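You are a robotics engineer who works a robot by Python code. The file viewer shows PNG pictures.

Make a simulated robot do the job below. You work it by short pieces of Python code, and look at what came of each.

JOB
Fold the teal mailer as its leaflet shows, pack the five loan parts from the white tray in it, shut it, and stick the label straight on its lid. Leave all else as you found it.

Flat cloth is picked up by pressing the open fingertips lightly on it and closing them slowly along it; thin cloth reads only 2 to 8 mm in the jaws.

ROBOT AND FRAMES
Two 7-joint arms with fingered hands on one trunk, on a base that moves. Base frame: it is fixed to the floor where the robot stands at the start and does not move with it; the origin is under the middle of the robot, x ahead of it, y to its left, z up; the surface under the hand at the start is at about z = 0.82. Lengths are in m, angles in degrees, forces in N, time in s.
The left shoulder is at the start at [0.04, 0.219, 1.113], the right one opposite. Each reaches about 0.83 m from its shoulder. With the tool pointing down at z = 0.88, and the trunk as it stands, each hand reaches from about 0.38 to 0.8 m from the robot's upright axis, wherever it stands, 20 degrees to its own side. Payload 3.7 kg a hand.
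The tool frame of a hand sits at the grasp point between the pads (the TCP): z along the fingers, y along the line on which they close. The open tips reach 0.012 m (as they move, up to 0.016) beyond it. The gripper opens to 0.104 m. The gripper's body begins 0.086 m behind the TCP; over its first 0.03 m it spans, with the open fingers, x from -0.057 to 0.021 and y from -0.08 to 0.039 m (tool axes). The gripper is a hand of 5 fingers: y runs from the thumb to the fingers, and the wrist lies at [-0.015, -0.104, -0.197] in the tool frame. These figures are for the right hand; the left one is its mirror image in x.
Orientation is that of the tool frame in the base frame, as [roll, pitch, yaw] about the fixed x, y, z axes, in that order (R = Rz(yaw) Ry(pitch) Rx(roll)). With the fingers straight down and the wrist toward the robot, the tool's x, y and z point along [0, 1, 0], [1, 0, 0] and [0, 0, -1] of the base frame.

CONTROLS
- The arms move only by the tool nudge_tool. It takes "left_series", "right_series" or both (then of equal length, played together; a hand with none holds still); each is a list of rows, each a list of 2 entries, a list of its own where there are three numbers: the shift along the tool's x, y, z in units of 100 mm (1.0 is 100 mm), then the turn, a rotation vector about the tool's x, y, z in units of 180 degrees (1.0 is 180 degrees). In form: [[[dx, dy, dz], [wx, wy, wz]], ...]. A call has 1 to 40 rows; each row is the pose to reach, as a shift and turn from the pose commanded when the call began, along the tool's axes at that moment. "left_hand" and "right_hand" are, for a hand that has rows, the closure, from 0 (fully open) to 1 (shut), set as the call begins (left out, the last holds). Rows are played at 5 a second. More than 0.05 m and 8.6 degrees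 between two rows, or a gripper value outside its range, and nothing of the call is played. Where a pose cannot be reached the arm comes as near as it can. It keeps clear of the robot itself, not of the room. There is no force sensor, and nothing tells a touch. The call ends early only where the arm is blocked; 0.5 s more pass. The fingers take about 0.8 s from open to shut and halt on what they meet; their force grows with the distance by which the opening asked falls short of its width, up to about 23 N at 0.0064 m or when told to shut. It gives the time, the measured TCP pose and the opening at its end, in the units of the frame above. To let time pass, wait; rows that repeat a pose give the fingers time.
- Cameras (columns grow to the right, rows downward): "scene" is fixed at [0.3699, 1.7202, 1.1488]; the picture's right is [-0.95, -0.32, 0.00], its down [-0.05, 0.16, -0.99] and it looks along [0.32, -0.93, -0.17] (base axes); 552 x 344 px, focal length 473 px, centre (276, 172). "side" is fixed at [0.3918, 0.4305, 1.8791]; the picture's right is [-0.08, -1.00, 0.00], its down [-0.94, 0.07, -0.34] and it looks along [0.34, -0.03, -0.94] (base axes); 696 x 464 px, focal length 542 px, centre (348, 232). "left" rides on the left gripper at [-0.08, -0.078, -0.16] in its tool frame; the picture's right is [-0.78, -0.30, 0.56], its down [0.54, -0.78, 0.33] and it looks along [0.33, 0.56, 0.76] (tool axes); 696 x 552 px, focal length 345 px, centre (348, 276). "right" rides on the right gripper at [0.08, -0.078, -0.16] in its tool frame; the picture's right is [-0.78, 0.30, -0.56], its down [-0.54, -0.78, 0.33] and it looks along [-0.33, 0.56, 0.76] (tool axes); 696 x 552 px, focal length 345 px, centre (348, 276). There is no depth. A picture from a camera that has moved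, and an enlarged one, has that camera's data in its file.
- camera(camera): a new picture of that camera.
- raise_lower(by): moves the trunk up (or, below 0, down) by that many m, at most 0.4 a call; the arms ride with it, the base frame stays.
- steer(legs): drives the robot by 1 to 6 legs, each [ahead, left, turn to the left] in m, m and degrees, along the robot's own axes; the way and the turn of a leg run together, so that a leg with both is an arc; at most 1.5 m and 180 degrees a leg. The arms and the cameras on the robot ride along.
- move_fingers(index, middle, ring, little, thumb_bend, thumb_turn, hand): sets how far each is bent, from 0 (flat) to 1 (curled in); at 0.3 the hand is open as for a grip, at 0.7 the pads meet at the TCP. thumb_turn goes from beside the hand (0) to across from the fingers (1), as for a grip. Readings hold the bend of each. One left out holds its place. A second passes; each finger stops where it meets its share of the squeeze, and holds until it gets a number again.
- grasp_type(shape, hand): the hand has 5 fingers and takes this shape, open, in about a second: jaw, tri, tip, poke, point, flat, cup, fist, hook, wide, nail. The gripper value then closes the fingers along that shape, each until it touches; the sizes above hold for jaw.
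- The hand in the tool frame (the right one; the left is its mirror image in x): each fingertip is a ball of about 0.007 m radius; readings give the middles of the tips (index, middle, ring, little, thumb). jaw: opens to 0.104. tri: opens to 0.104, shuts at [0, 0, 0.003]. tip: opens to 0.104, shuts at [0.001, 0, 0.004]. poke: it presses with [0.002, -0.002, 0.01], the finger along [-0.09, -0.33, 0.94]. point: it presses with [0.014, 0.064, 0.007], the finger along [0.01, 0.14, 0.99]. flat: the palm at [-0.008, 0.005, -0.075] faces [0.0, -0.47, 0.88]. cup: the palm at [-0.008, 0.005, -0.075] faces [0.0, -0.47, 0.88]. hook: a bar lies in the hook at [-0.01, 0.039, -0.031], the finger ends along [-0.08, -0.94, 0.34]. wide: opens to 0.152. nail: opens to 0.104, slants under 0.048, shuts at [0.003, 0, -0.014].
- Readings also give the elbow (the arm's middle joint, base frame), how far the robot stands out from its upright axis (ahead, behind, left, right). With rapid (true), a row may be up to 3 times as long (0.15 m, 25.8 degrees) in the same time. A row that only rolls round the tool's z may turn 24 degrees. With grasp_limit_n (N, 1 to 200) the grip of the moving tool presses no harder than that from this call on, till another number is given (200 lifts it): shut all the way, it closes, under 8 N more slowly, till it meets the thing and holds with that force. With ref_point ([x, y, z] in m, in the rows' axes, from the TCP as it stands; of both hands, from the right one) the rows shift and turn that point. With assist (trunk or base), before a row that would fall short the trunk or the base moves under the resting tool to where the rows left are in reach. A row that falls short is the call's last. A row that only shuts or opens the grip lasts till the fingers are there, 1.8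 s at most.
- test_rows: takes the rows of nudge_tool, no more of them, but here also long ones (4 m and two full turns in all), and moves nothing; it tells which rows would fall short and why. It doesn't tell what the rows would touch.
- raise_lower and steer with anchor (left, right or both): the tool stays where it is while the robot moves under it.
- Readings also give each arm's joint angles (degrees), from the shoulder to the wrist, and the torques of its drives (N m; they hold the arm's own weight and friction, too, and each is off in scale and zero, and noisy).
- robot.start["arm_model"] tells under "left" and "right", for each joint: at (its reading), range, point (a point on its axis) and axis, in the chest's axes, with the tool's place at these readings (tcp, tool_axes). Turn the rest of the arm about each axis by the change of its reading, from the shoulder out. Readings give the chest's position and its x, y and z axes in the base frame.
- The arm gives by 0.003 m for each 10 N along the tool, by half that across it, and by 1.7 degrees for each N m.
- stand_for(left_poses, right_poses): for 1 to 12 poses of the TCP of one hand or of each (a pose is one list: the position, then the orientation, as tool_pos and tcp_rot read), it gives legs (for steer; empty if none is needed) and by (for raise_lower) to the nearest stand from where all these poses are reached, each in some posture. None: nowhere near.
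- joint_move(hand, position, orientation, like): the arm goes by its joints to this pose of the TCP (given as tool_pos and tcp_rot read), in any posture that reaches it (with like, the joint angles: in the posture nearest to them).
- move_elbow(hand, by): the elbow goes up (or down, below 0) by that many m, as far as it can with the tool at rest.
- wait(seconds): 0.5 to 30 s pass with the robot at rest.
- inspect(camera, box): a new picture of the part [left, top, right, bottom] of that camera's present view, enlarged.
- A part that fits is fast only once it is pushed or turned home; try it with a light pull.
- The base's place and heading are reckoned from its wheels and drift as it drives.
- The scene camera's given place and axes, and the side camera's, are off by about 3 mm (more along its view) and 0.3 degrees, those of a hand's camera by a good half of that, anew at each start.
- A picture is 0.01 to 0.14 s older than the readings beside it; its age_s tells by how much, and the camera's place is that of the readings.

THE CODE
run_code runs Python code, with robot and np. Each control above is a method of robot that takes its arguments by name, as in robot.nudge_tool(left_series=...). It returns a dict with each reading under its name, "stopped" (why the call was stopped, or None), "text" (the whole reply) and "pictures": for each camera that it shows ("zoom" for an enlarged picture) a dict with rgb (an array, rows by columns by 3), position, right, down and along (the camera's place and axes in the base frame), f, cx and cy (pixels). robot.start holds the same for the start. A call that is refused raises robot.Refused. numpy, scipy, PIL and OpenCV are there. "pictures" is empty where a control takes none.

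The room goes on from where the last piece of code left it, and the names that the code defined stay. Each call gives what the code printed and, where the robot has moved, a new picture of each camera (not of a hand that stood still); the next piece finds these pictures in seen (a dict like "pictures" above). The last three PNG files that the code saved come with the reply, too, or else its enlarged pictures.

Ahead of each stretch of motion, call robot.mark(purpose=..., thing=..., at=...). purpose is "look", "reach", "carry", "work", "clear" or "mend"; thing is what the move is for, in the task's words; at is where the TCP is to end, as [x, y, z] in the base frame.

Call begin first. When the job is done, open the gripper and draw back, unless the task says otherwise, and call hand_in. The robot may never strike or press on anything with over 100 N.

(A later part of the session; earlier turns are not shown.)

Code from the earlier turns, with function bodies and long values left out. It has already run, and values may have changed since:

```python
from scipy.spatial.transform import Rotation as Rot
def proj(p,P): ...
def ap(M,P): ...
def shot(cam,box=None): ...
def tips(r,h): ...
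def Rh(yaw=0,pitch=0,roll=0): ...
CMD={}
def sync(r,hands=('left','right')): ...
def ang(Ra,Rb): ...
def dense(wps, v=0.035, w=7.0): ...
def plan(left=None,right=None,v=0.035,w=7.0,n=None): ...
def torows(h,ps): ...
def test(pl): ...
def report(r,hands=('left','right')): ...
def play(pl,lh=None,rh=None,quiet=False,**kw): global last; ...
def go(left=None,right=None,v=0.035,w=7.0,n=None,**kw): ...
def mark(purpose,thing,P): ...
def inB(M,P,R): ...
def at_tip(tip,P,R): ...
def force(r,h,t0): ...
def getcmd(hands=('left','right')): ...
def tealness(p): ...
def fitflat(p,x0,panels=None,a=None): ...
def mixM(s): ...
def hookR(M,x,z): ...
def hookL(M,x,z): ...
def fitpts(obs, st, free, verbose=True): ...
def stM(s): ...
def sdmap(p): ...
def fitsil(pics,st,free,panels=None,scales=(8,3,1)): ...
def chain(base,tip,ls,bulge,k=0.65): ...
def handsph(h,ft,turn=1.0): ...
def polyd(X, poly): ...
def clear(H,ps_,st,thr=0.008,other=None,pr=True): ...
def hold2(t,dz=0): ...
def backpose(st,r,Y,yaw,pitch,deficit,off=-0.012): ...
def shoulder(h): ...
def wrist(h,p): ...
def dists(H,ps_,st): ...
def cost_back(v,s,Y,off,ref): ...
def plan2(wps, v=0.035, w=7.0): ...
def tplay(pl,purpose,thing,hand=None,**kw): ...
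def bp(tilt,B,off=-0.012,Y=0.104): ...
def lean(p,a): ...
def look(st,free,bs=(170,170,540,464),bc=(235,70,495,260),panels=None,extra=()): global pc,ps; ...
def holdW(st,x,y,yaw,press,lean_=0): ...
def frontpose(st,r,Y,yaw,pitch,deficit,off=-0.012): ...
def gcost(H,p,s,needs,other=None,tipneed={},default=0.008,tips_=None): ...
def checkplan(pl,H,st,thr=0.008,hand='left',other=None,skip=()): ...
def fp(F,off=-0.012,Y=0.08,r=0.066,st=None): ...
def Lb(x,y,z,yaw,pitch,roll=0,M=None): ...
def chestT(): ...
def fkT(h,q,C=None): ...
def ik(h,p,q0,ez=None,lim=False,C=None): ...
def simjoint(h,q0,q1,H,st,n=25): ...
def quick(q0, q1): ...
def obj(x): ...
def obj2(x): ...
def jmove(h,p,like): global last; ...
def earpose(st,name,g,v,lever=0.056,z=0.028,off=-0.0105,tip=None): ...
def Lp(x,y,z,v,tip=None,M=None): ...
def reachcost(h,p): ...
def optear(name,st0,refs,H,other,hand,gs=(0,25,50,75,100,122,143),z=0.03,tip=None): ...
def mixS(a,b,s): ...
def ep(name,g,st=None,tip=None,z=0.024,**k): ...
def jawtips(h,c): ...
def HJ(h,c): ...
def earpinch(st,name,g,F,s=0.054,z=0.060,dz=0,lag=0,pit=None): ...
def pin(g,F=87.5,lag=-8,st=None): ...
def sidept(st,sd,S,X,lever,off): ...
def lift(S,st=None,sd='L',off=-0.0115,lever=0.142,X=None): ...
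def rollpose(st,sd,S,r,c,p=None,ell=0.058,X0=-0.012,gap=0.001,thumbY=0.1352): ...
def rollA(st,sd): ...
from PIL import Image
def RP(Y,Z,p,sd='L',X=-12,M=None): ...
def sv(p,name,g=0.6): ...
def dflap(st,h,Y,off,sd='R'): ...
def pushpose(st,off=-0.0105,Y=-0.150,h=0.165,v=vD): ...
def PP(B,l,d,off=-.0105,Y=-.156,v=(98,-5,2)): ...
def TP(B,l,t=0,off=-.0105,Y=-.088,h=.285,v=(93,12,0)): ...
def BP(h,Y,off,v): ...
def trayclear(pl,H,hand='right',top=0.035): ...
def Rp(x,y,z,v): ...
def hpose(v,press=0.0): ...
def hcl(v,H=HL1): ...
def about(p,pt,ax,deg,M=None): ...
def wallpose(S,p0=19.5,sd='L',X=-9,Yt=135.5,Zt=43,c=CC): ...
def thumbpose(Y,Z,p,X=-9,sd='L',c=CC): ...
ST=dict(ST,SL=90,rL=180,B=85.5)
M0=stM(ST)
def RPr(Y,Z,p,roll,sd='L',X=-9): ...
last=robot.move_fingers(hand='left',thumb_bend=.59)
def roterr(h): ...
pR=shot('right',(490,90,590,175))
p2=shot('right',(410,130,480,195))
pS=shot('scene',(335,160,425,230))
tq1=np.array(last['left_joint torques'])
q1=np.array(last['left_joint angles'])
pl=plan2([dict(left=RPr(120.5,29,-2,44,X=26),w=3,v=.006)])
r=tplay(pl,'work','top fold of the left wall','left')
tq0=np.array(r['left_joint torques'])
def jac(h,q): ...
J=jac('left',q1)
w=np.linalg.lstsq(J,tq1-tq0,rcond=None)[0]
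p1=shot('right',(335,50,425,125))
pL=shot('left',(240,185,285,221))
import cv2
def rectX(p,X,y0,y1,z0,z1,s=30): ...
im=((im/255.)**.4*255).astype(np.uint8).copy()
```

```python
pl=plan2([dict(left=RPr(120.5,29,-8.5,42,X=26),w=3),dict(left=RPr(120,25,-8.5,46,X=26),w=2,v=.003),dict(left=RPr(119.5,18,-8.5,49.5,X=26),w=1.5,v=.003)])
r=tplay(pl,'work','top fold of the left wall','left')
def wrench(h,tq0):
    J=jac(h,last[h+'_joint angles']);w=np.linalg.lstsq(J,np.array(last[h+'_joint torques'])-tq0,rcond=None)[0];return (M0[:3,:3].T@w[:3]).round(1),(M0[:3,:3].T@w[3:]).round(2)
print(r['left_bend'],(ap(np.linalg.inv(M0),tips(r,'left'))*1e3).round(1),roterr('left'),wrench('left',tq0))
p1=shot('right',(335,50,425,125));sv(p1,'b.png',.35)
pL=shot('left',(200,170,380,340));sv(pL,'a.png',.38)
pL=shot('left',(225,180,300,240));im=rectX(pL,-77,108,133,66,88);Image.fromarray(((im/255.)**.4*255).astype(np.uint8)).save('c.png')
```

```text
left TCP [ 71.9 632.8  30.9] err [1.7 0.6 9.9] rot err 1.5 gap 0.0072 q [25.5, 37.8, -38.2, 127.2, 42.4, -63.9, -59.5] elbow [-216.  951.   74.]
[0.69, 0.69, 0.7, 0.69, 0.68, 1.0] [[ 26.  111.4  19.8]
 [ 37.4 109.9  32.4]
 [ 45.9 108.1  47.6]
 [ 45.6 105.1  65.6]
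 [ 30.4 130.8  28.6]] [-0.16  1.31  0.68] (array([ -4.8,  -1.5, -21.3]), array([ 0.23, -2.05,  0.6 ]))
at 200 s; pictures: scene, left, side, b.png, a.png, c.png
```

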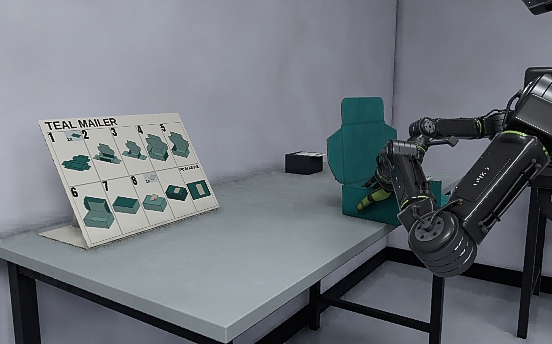

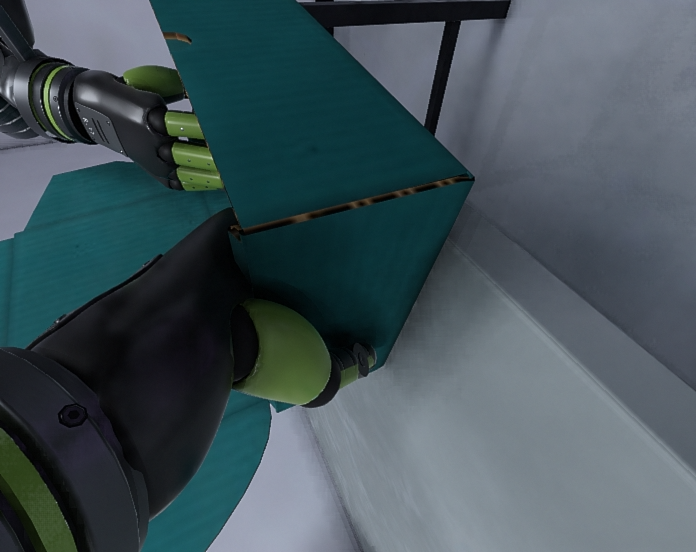

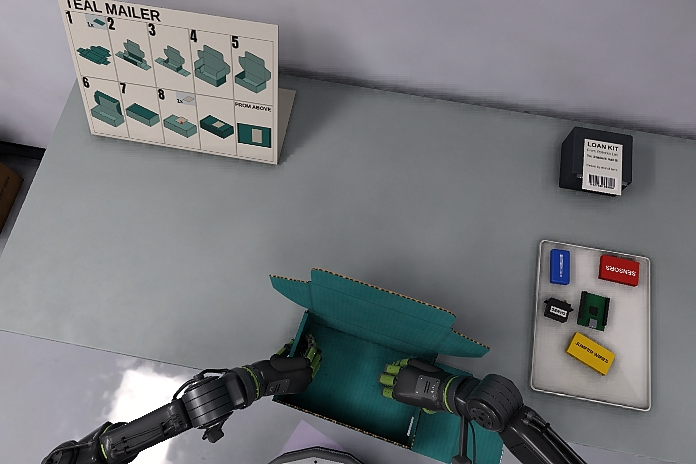

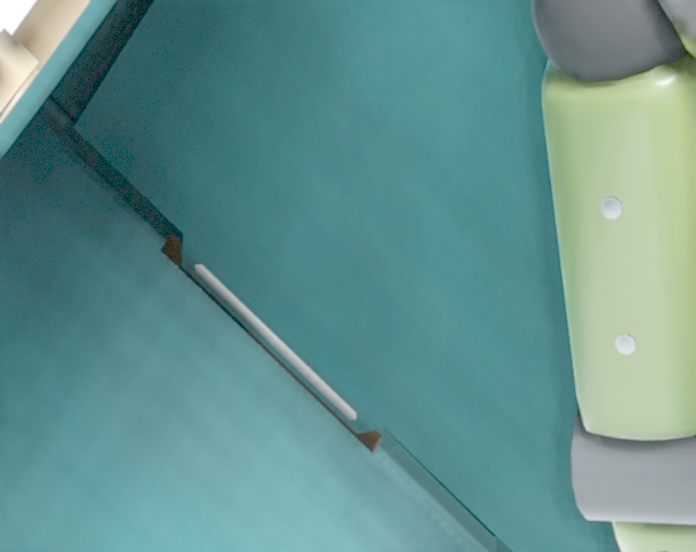

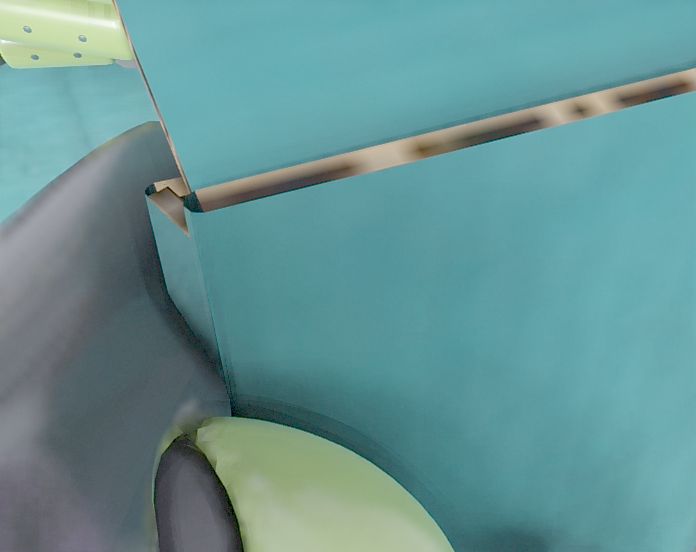

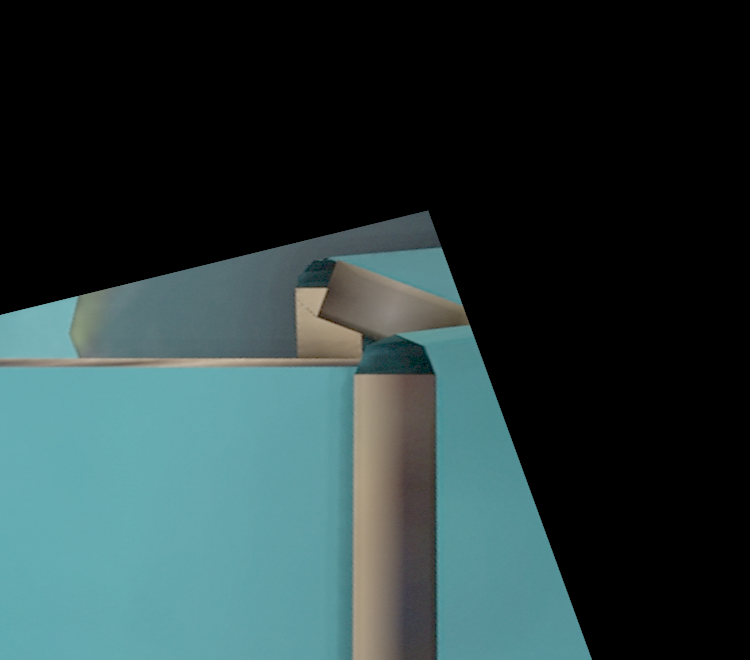

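```python
pl=plan2([dict(left=RPr(120.5,29.5,-3,36,X=26),w=4,v=.006)])
r=tplay(pl,'work','top fold of the left wall','left')
def rectY(p,Y,x0,x1,z0,z1,s=12):
    xs=np.arange(x0,x1,1/s);zs=np.arange(z1,z0,-1/s);X,Z=np.meshgrid(xs,zs)
    W=ap(M0,np.stack([X,np.full_like(X,Y),Z],-1).reshape(-1,3)/1e3);uv=proj(p,W).reshape(*X.shape,2).astype(np.float32)-.5
    return cv2.remap(p['rgb'],uv[...,0],uv[...,1],cv2.INTER_LINEAR)
pR=shot('right',(440,95,570,200))
im=rectY(pR,120,50,105,-8,92,8);Image.fromarray(((im/255.)**.4*255).astype(np.uint8)).save('a.png')
pR=shot('right',(510,115,560,155))
im=rectY(pR,121.5,68,96,66,88,26);Image.fromarray(((im/255.)**.4*255).astype(np.uint8)).save('b.png')
print((ap(np.linalg.inv(M0),pR['position'])*1e3).round(1))
```

```text
left TCP [ 70.9 633.7  32. ] err [ 0.6  0.5 -0.5] rot err 0.1 gap 0.0063 q [30.4, 36.3, -35.4, 121.8, 56.5, -70.4, -56.9] elbow [-190.  946.   81.]
[ -71.4 -182.3  170.3]
at 201 s; pictures: scene, left, side, a.png, b.png
```

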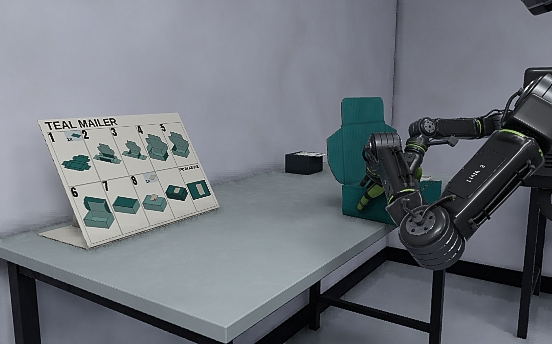

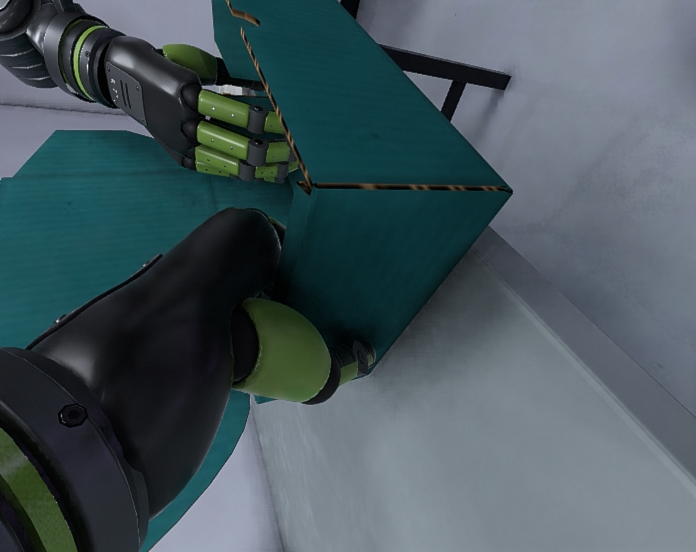

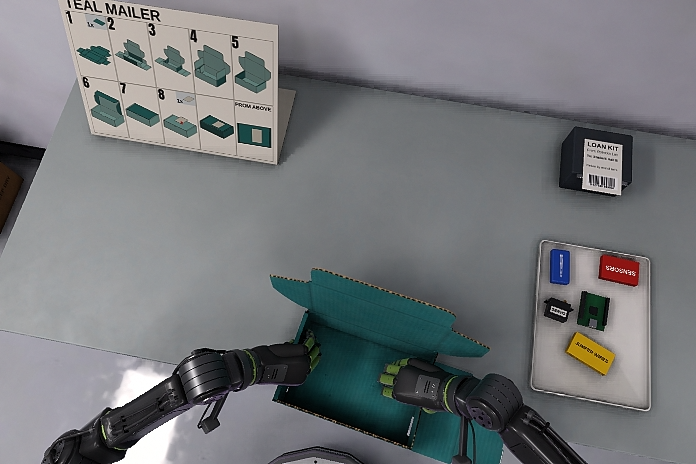

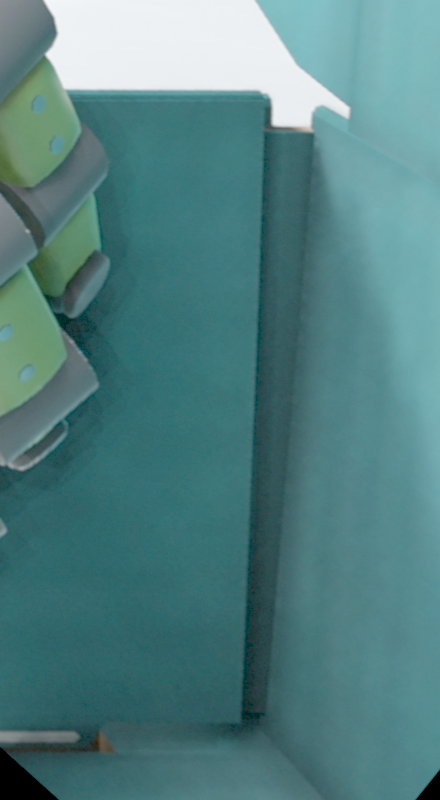

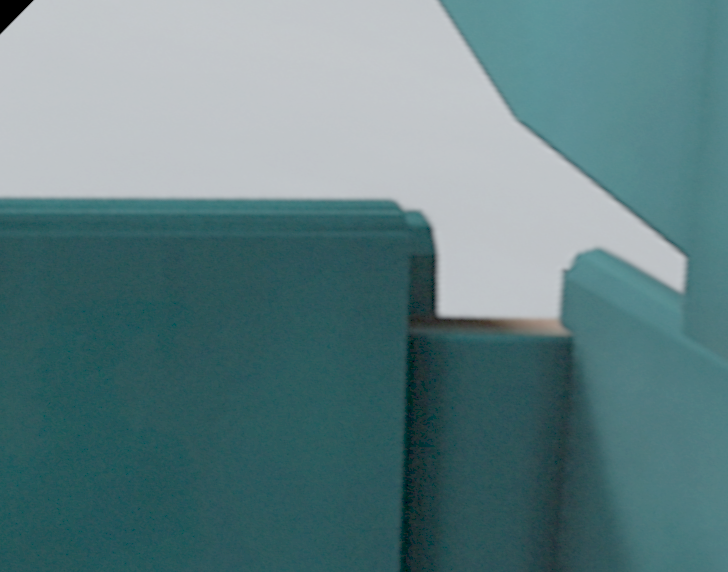

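```python
pE=inB(M0,np.array([.024,-.122,.047]),Rh(90,0,-8))
pE2=about(pE,[.0815,0,-.0015],[0,1,0],-5.5)
pl=plan2([dict(right=inB(M0,np.array([.008,-.114,.02]),Rh(90,0,0)),v=.02),dict(right=pE,v=.02)])
r=tplay(pl,'reach','right back ear of the mailer','right')
pl=plan2([dict(right=pE,n=2)]);r=tplay(pl,'reach','right back ear of the mailer','right',rh=1.0,grasp_limit_n=200)
print(r['right_bend'],(ap(np.linalg.inv(M0),tips(r,'right'))*1e3).round(1))
pl=plan2([dict(right=pE2,v=.002,w=2)]);r=tplay(pl,'work','back wall of the mailer','right')
print(r['right_bend'],(ap(np.linalg.inv(M0),tips(r,'right'))*1e3).round(1));report(r)
pR=shot('right');sv(pR,'c.png',.5)
S2=look(dict(ST,B=89),['x','y','yaw','B'],panels=['tuck','dL','dR','iR','front'])
```

```text
right TCP [ 37.4 394.6  49.9] err [ 1.4  1.5 -0.1] rot err 0.2 gap 0.0672 q [66.0, 58.7, -70.2, 115.8, 91.2, -58.7, -34.2] elbow [-179.   69.  230.]
right TCP [ 36.4 394.9  49.7] err [ 0.3  1.9 -0.3] rot err 0.3 gap 0.0 q [66.0, 58.5, -70.3, 115.8, 91.1, -58.6, -34.2] elbow [-176.   67.  231.]
[0.7, 0.71, 0.71, 0.72, 0.69, 1.0] [[  18.4 -116.4   41.7]
 [  35.  -115.2   46.4]
 [  50.8 -116.7   49.9]
 [  65.  -117.1   64.4]
 [  22.9 -128.5   43.3]]
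right TCP [ 33.5 392.8  46.7] err [ 1.8 -0.8  2.4] rot err 0.5 gap 0.0 q [64.3, 60.7, -70.9, 120.4, 84.3, -54.9, -32.4] elbow [-189.   62.  228.]
[0.7, 0.71, 0.71, 0.72, 0.69, 1.0] [[  16.3 -118.9   38.1]
 [  33.1 -119.1   43.8]
 [  47.8 -119.1   49.4]
 [  60.6 -119.5   65.1]
 [  22.1 -130.2   40.9]]
left TCP [ 69.4 632.5  31.5] err [-0.9 -0.6 -1. ] rot err 0.2 gap 0.0074 q [30.5, 36.2, -35.4, 121.9, 56.5, -70.5, -56.7] elbow [-190.  947.   80.]
right TCP [ 33.5 392.8  46.7] err [ 1.8 -0.8  2.4] rot err 0.5 gap 0.0 q [64.3, 60.7, -70.9, 120.4, 84.3, -54.9, -32.4] elbow [-189.   62.  228.]
{'x': 0.0372, 'y': 0.5132, 'yaw': -6.2, 'B': 89.2} inliers 142
at 207 s; pictures: scene, right, side, c.png, a.png, b.png
```

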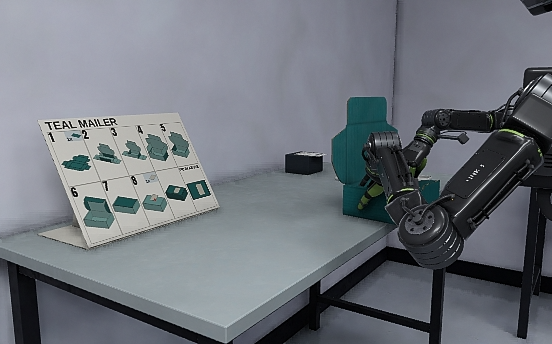

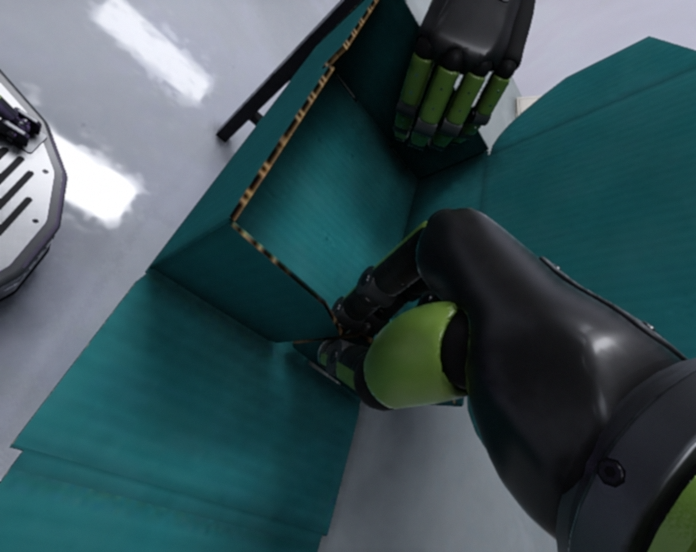

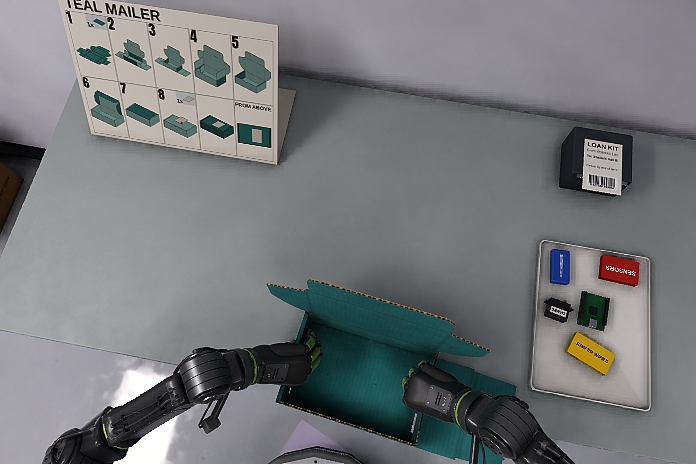

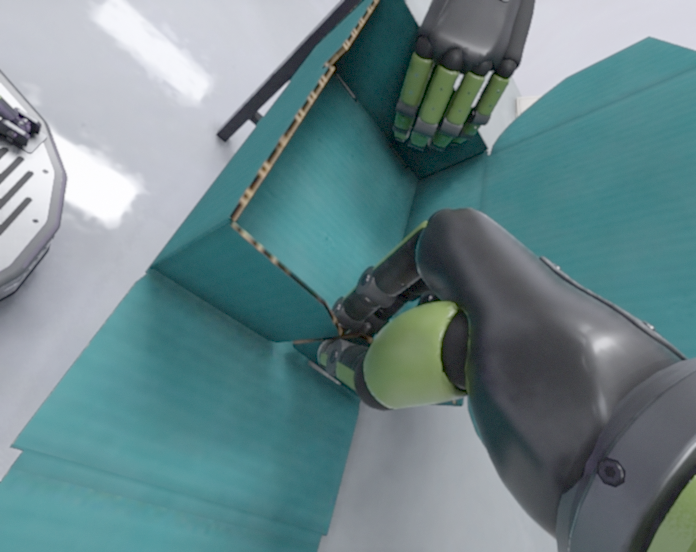

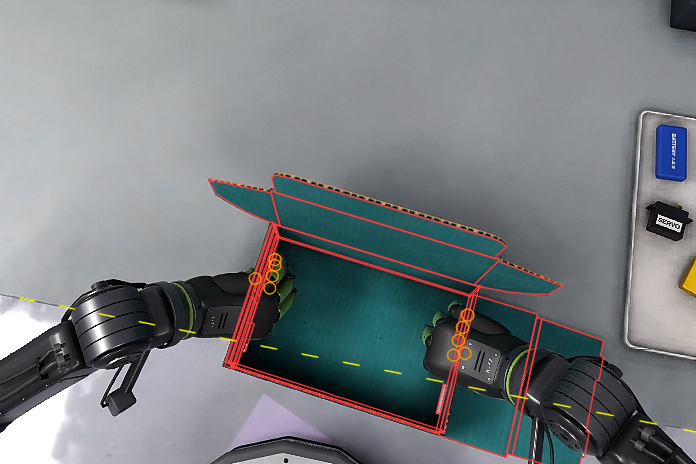

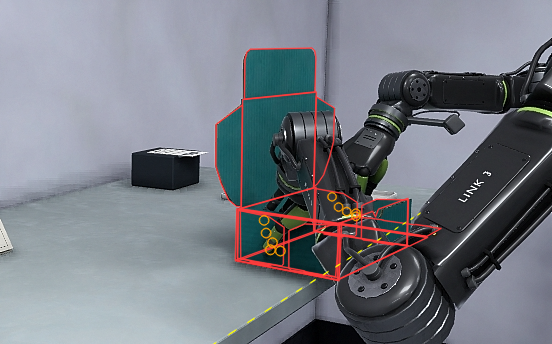

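```python
Mold=M0.copy();ST=dict(S2);M0=stM(ST)
print((ap(np.linalg.inv(M0),tips(last,'left'))*1e3).round(1))
pR=shot('right',(400,110,520,205))
im=rectY(pR,120,40,105,-12,92,6.5);Image.fromarray(((im/255.)**.4*255).astype(np.uint8)).save('a.png')
p1=shot('right',(320,60,380,112));sv(p1,'b.png',.35)
pL=shot('left',(275,160,335,215));im=rectX(pL,-77,108,133,66,88);Image.fromarray(((im/255.)**.4*255).astype(np.uint8)).save('c.png')
```

```text
[[ 16.3 110.2  21.3]
 [ 29.3 110.5  32. ]
 [ 40.6 110.1  44.5]
 [ 44.6 110.   62.9]
 [ 21.3 130.   26.2]]
at 207 s; pictures: a.png, b.png, c.png
```

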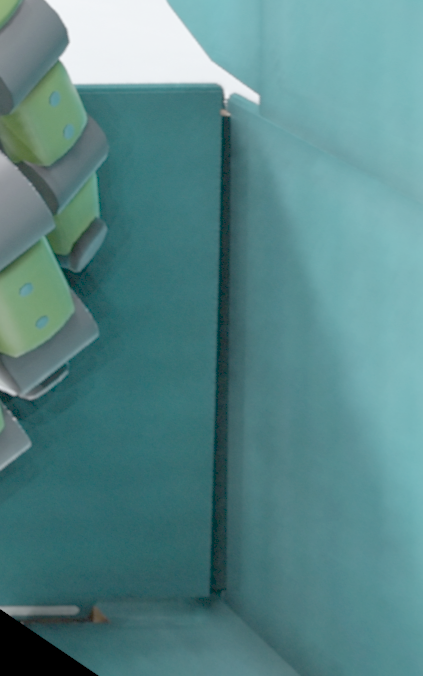

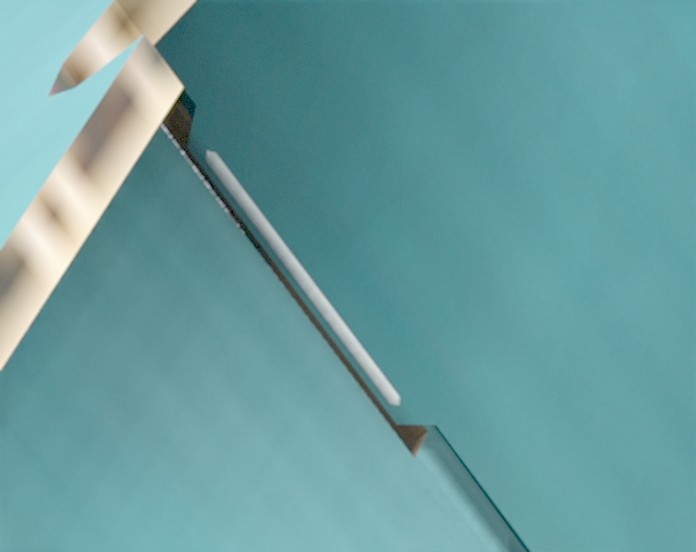

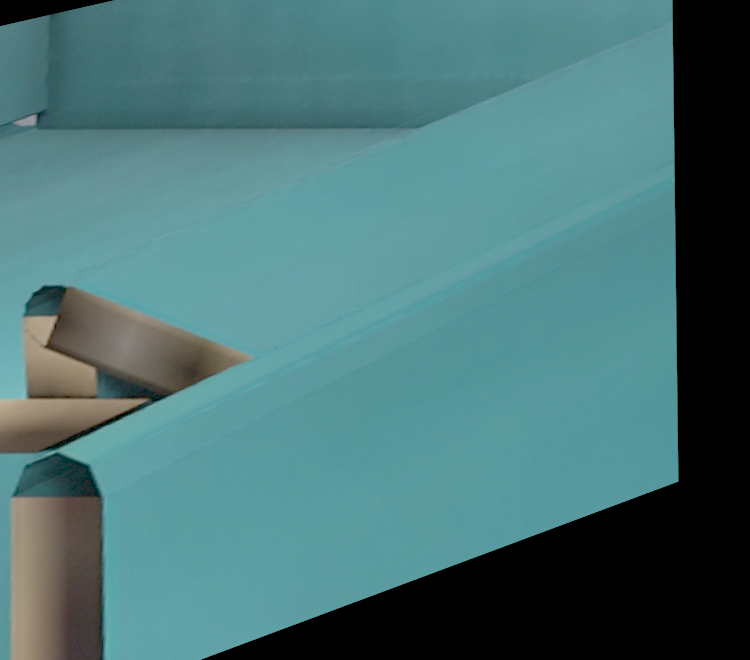

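```python
ST=dict(ST,x=ST['x']-0.004);M0=stM(ST)
print((ap(np.linalg.inv(M0),CMD['left'][0])*1e3).round(1))
X0=float(ap(np.linalg.inv(M0),CMD['left'][0])[0]*1e3);Y0=float(ap(np.linalg.inv(M0),CMD['left'][0])[1]*1e3)
pl=plan2([dict(left=RPr(Y0,27,-4,44.5,X=X0),w=3.5,v=.004),dict(left=RPr(Y0-.5,17,-4,49.5,X=X0),w=1.5,v=.003)])
r=tplay(pl,'work','top fold of the left wall','left')
print(r['left_bend'],(ap(np.linalg.inv(M0),tips(r,'left'))*1e3).round(1),roterr('left'),wrench('left',tq0))
p1=shot('right',(320,60,380,112));sv(p1,'b.png',.35)
pL=shot('left',(200,170,380,340));sv(pL,'a.png',.38)
pL=shot('left',(215,170,300,240));im=rectX(pL,-77,108,133,66,88);Image.fromarray(((im/255.)**.4*255).astype(np.uint8)).save('c.png')
```

```text
[ 23.9 123.3  29.5]
left TCP [ 69.6 631.2  33.4] err [-0.6 -1.4 13.4] rot err 1.8 gap 0.0084 q [23.1, 38.0, -35.6, 127.2, 44.1, -60.9, -58.4] elbow [-222.  955.   69.]
[0.69, 0.68, 0.68, 0.69, 0.69, 1.0] [[ 21.6 110.5  22.8]
 [ 32.9 110.1  34.9]
 [ 42.6 110.6  50.1]
 [ 41.6 109.1  69.1]
 [ 27.3 130.2  30.3]] [-0.18  1.65  0.8 ] (array([ -4.3,   2.4, -31. ]), array([ 0.2 , -2.38,  0.27]))
at 208 s; pictures: scene, left, side, b.png, a.png, c.png
```

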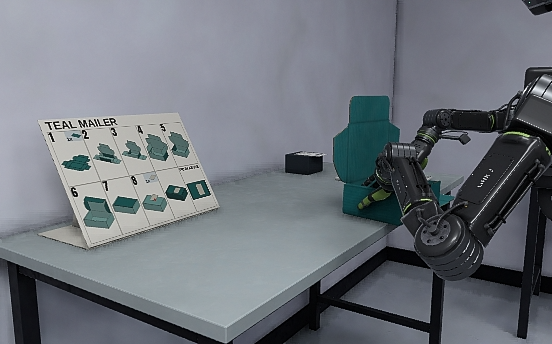

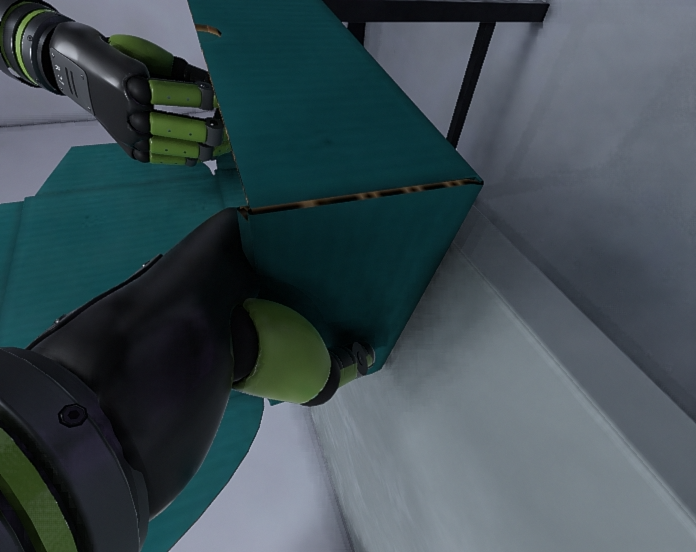

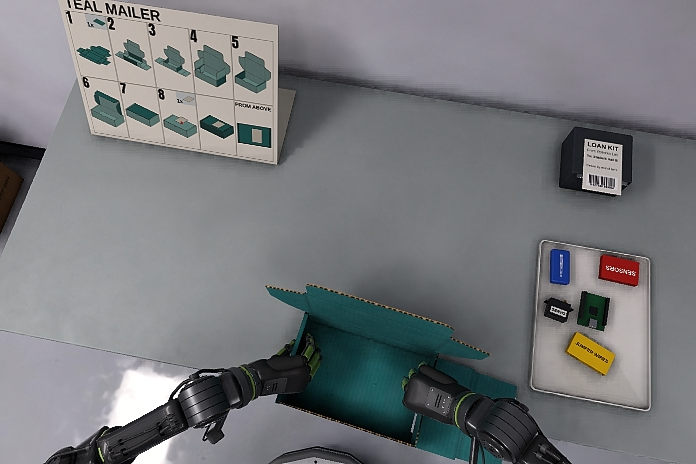

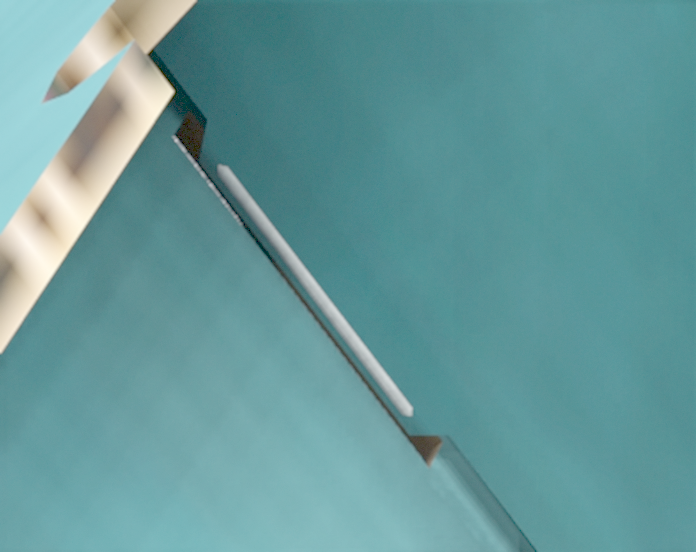

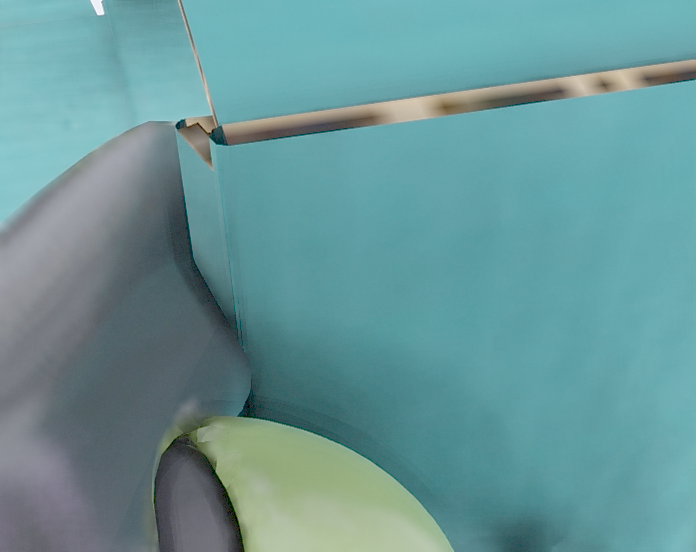

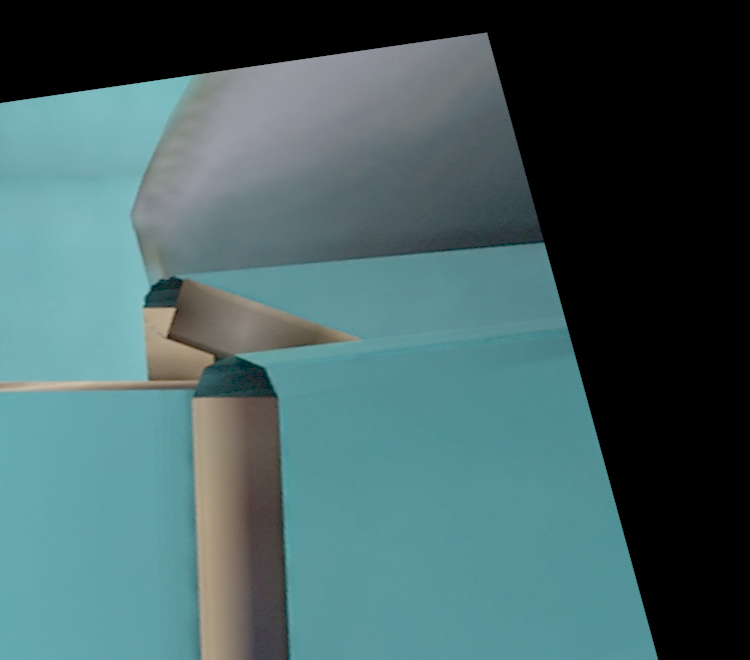

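```python
last=robot.move_fingers(hand='left',index=.65,middle=.65,ring=.65,little=.63)
r=last;print(r['left_bend'],(ap(np.linalg.inv(M0),tips(r,'left'))*1e3).round(1),roterr('left'),wrench('left',tq0));report(r)
p1=shot('right',(320,60,380,112));sv(p1,'b.png',.35)
pL=shot('left',(215,170,300,240));im=rectX(pL,-77,108,133,66,88);Image.fromarray(((im/255.)**.4*255).astype(np.uint8)).save('c.png')
```

```text
[0.64, 0.65, 0.66, 0.63, 0.68, 1.0] [[ 23.5 108.8  22.1]
 [ 35.  108.9  34. ]
 [ 43.8 109.9  49. ]
 [ 45.4 103.2  66.9]
 [ 27.4 130.6  29.1]] [0.26 2.22 1.15] (array([ -6.6,   4.8, -31.5]), array([-0.88, -3.2 , -0.25]))
left TCP [ 71.3 633.2  32.1] err [ 1.   0.6 12.1] rot err 2.5 gap 0.009 q [23.5, 37.6, -35.7, 127.2, 43.6, -61.9, -57.7] elbow [-222.  953.   66.]
right TCP [ 30.7 392.9  45.4] err [-1.  -0.8  1.1] rot err 0.2 gap 0.0 q [64.2, 60.8, -70.8, 120.7, 84.0, -54.6, -32.0] elbow [-192.   64.  229.]
at 209 s; pictures: scene, side, b.png, c.png
```

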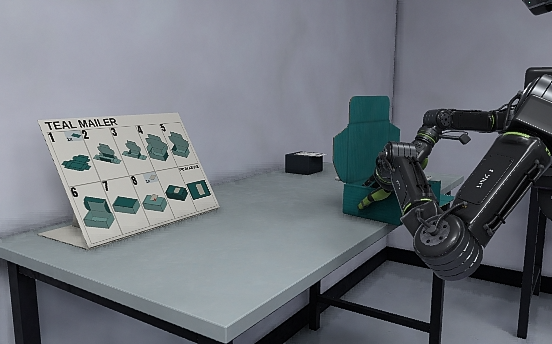

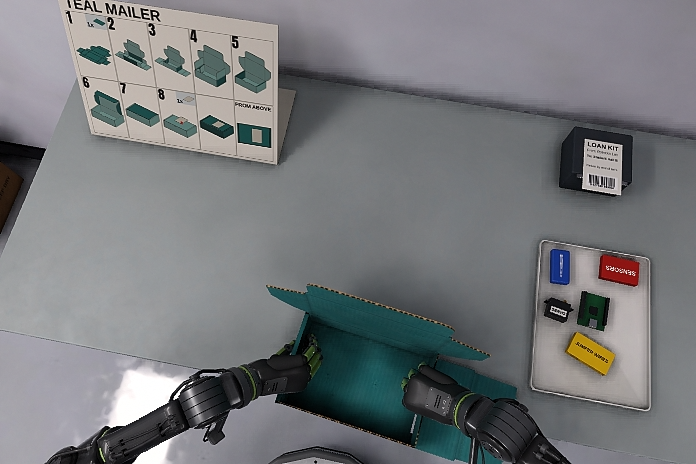

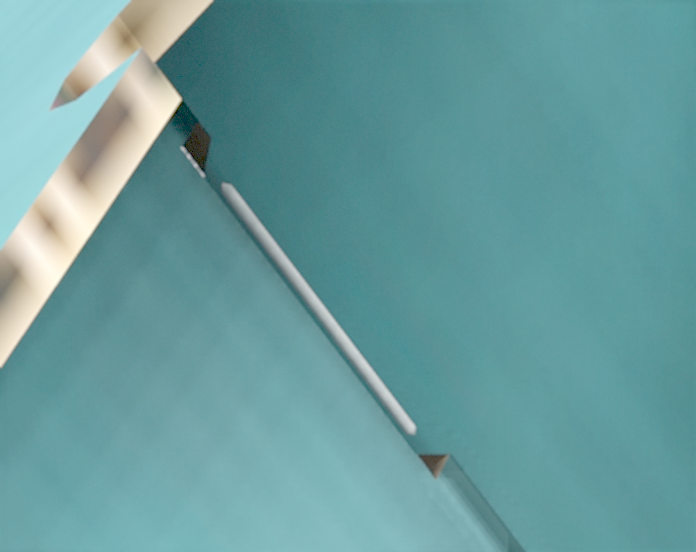

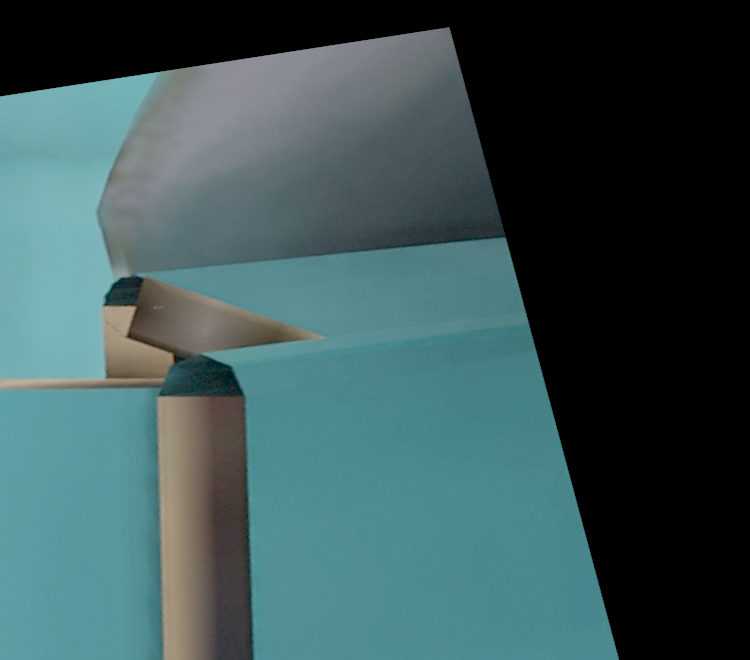

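```python
last=robot.move_fingers(hand='left',index=.60,middle=.60,ring=.60,little=.58)
r=last;print(r['left_bend'],(ap(np.linalg.inv(M0),tips(r,'left'))*1e3).round(1),roterr('left'),wrench('left',tq0));report(r)
p1=shot('right',(320,60,380,112));sv(p1,'b.png',.35)
pL=shot('left',(215,170,300,240));im=rectX(pL,-77,108,133,66,88);Image.fromarray(((im/255.)**.4*255).astype(np.uint8)).save('c.png')
p2=shot('right',(375,110,455,190));sv(p2,'a.png',.35)
```

```text
[0.6, 0.6, 0.61, 0.57, 0.66, 1.0] [[ 24.7 103.7  20.1]
 [ 35.4 101.9  33.6]
 [ 44.8 102.5  48.4]
 [ 45.9  95.   66.7]
 [ 27.4 130.7  29.1]] [0.25 2.02 1.35] (array([ -6.7,   3.3, -31.4]), array([-0.8 , -3.24,  0.07]))
left TCP [ 71.3 633.3  32.1] err [ 1.1  0.7 12.1] rot err 2.4 gap 0.0134 q [23.5, 37.6, -35.7, 127.2, 43.5, -61.9, -57.6] elbow [-222.  953.   66.]
right TCP [ 30.6 392.9  45.3] err [-1.1 -0.8  1. ] rot err 0.2 gap 0.0 q [64.2, 60.8, -70.8, 120.7, 84.0, -54.6, -32.0] elbow [-192.   64.  229.]
at 210 s; pictures: scene, left, side, b.png, c.png, a.png
```

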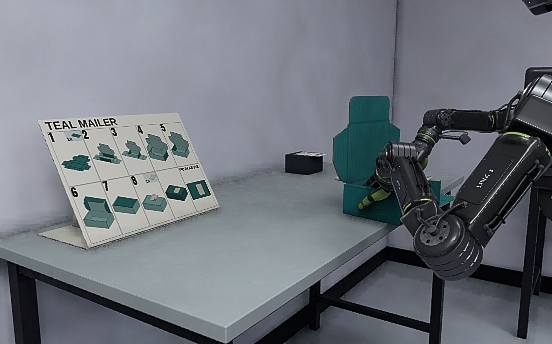

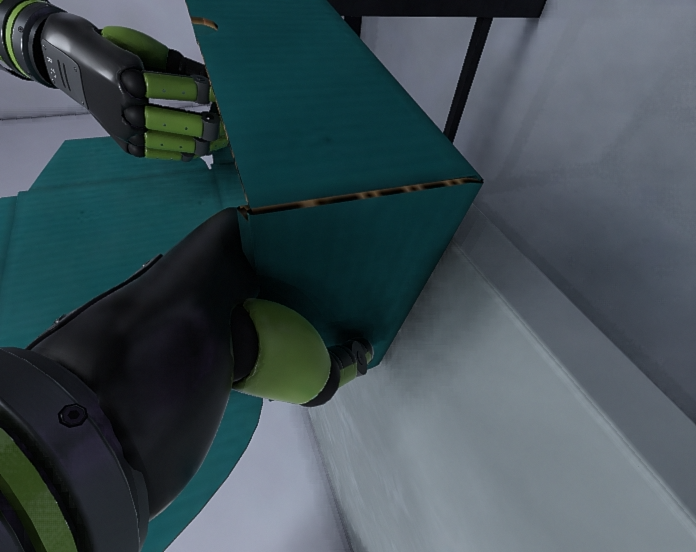

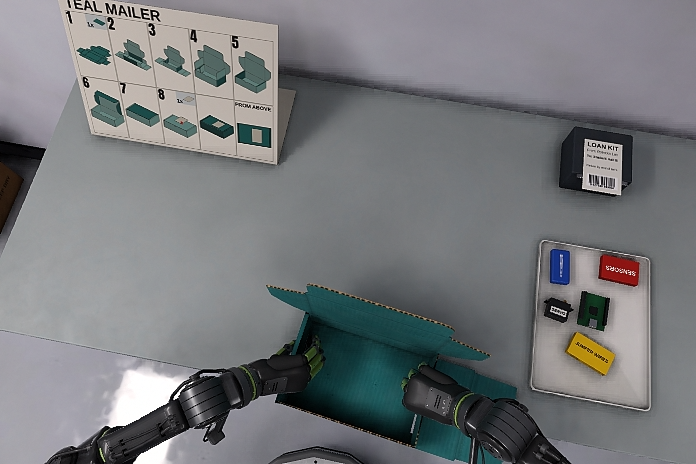

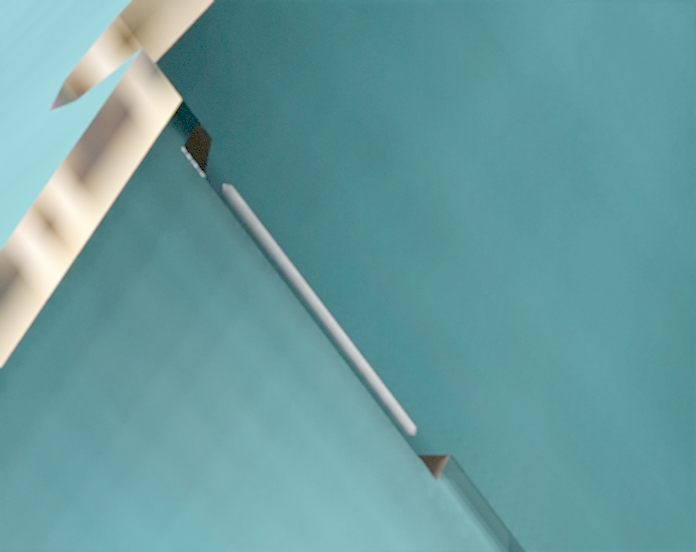

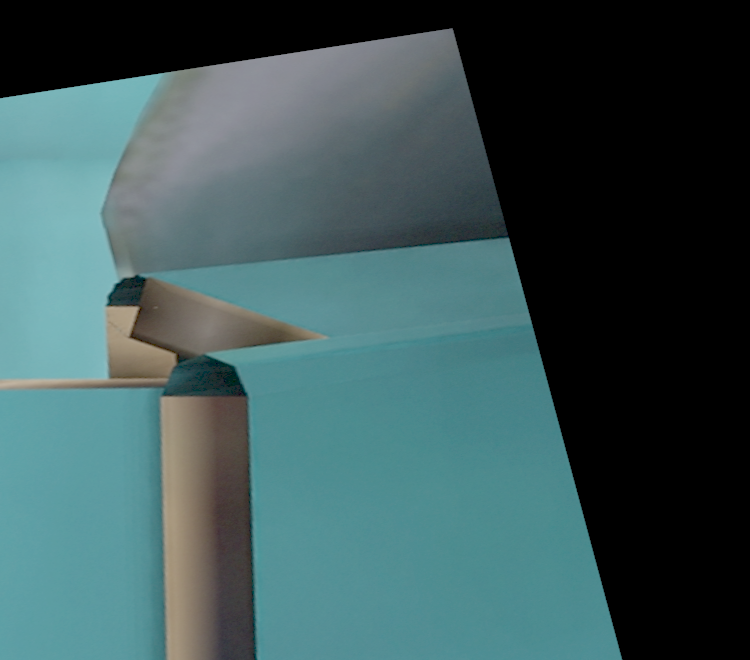

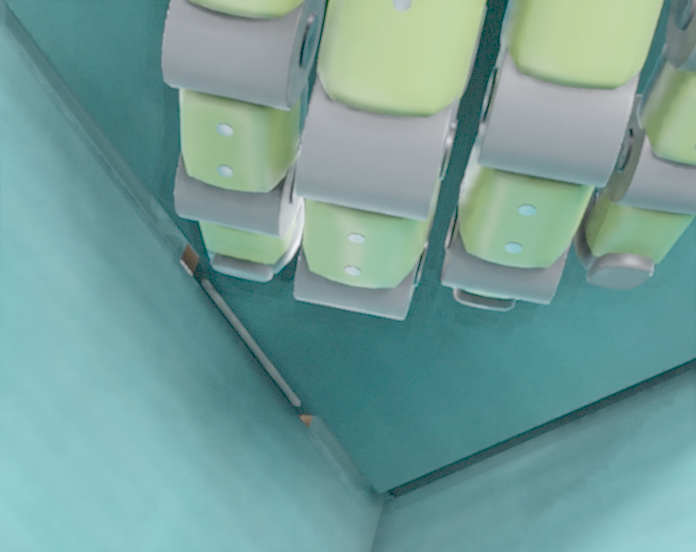

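```python
pl=plan2([dict(left=RPr(Y0,31,-3,42,X=X0),w=3,v=.005),dict(left=RPr(Y0,31,-3,41,X=X0),n=2)])
r=tplay(pl,'work','top fold of the left wall','left')
print(r['left_bend'],(ap(np.linalg.inv(M0),tips(r,'left'))*1e3).round(1),roterr('left'),wrench('left',tq0))
p1=shot('right',(320,60,380,112));sv(p1,'b.png',.35)
pL=shot('left',(235,150,320,225));im=rectX(pL,-77,108,133,66,88);Image.fromarray(((im/255.)**.4*255).astype(np.uint8)).save('c.png')
```

```text
left TCP [ 70.6 633.4  34.1] err [0.3 0.2 0.1] rot err 0.2 gap 0.0075 q [27.4, 37.5, -35.5, 125.0, 50.9, -66.3, -56.3] elbow [-204.  950.   79.]
[0.6, 0.6, 0.6, 0.57, 0.75, 1.0] [[ 21.8 103.5  22.6]
 [ 34.9 103.7  35.4]
 [ 45.9 102.6  48.5]
 [ 48.8  95.5  66.8]
 [ 22.9 124.1  30.4]] [ 0.09 -0.17  0.15] (array([ 3.2,  0.9, -0.9]), array([ 0.45,  0.56, -0.03]))
at 213 s; pictures: scene, left, side, b.png, c.png
```

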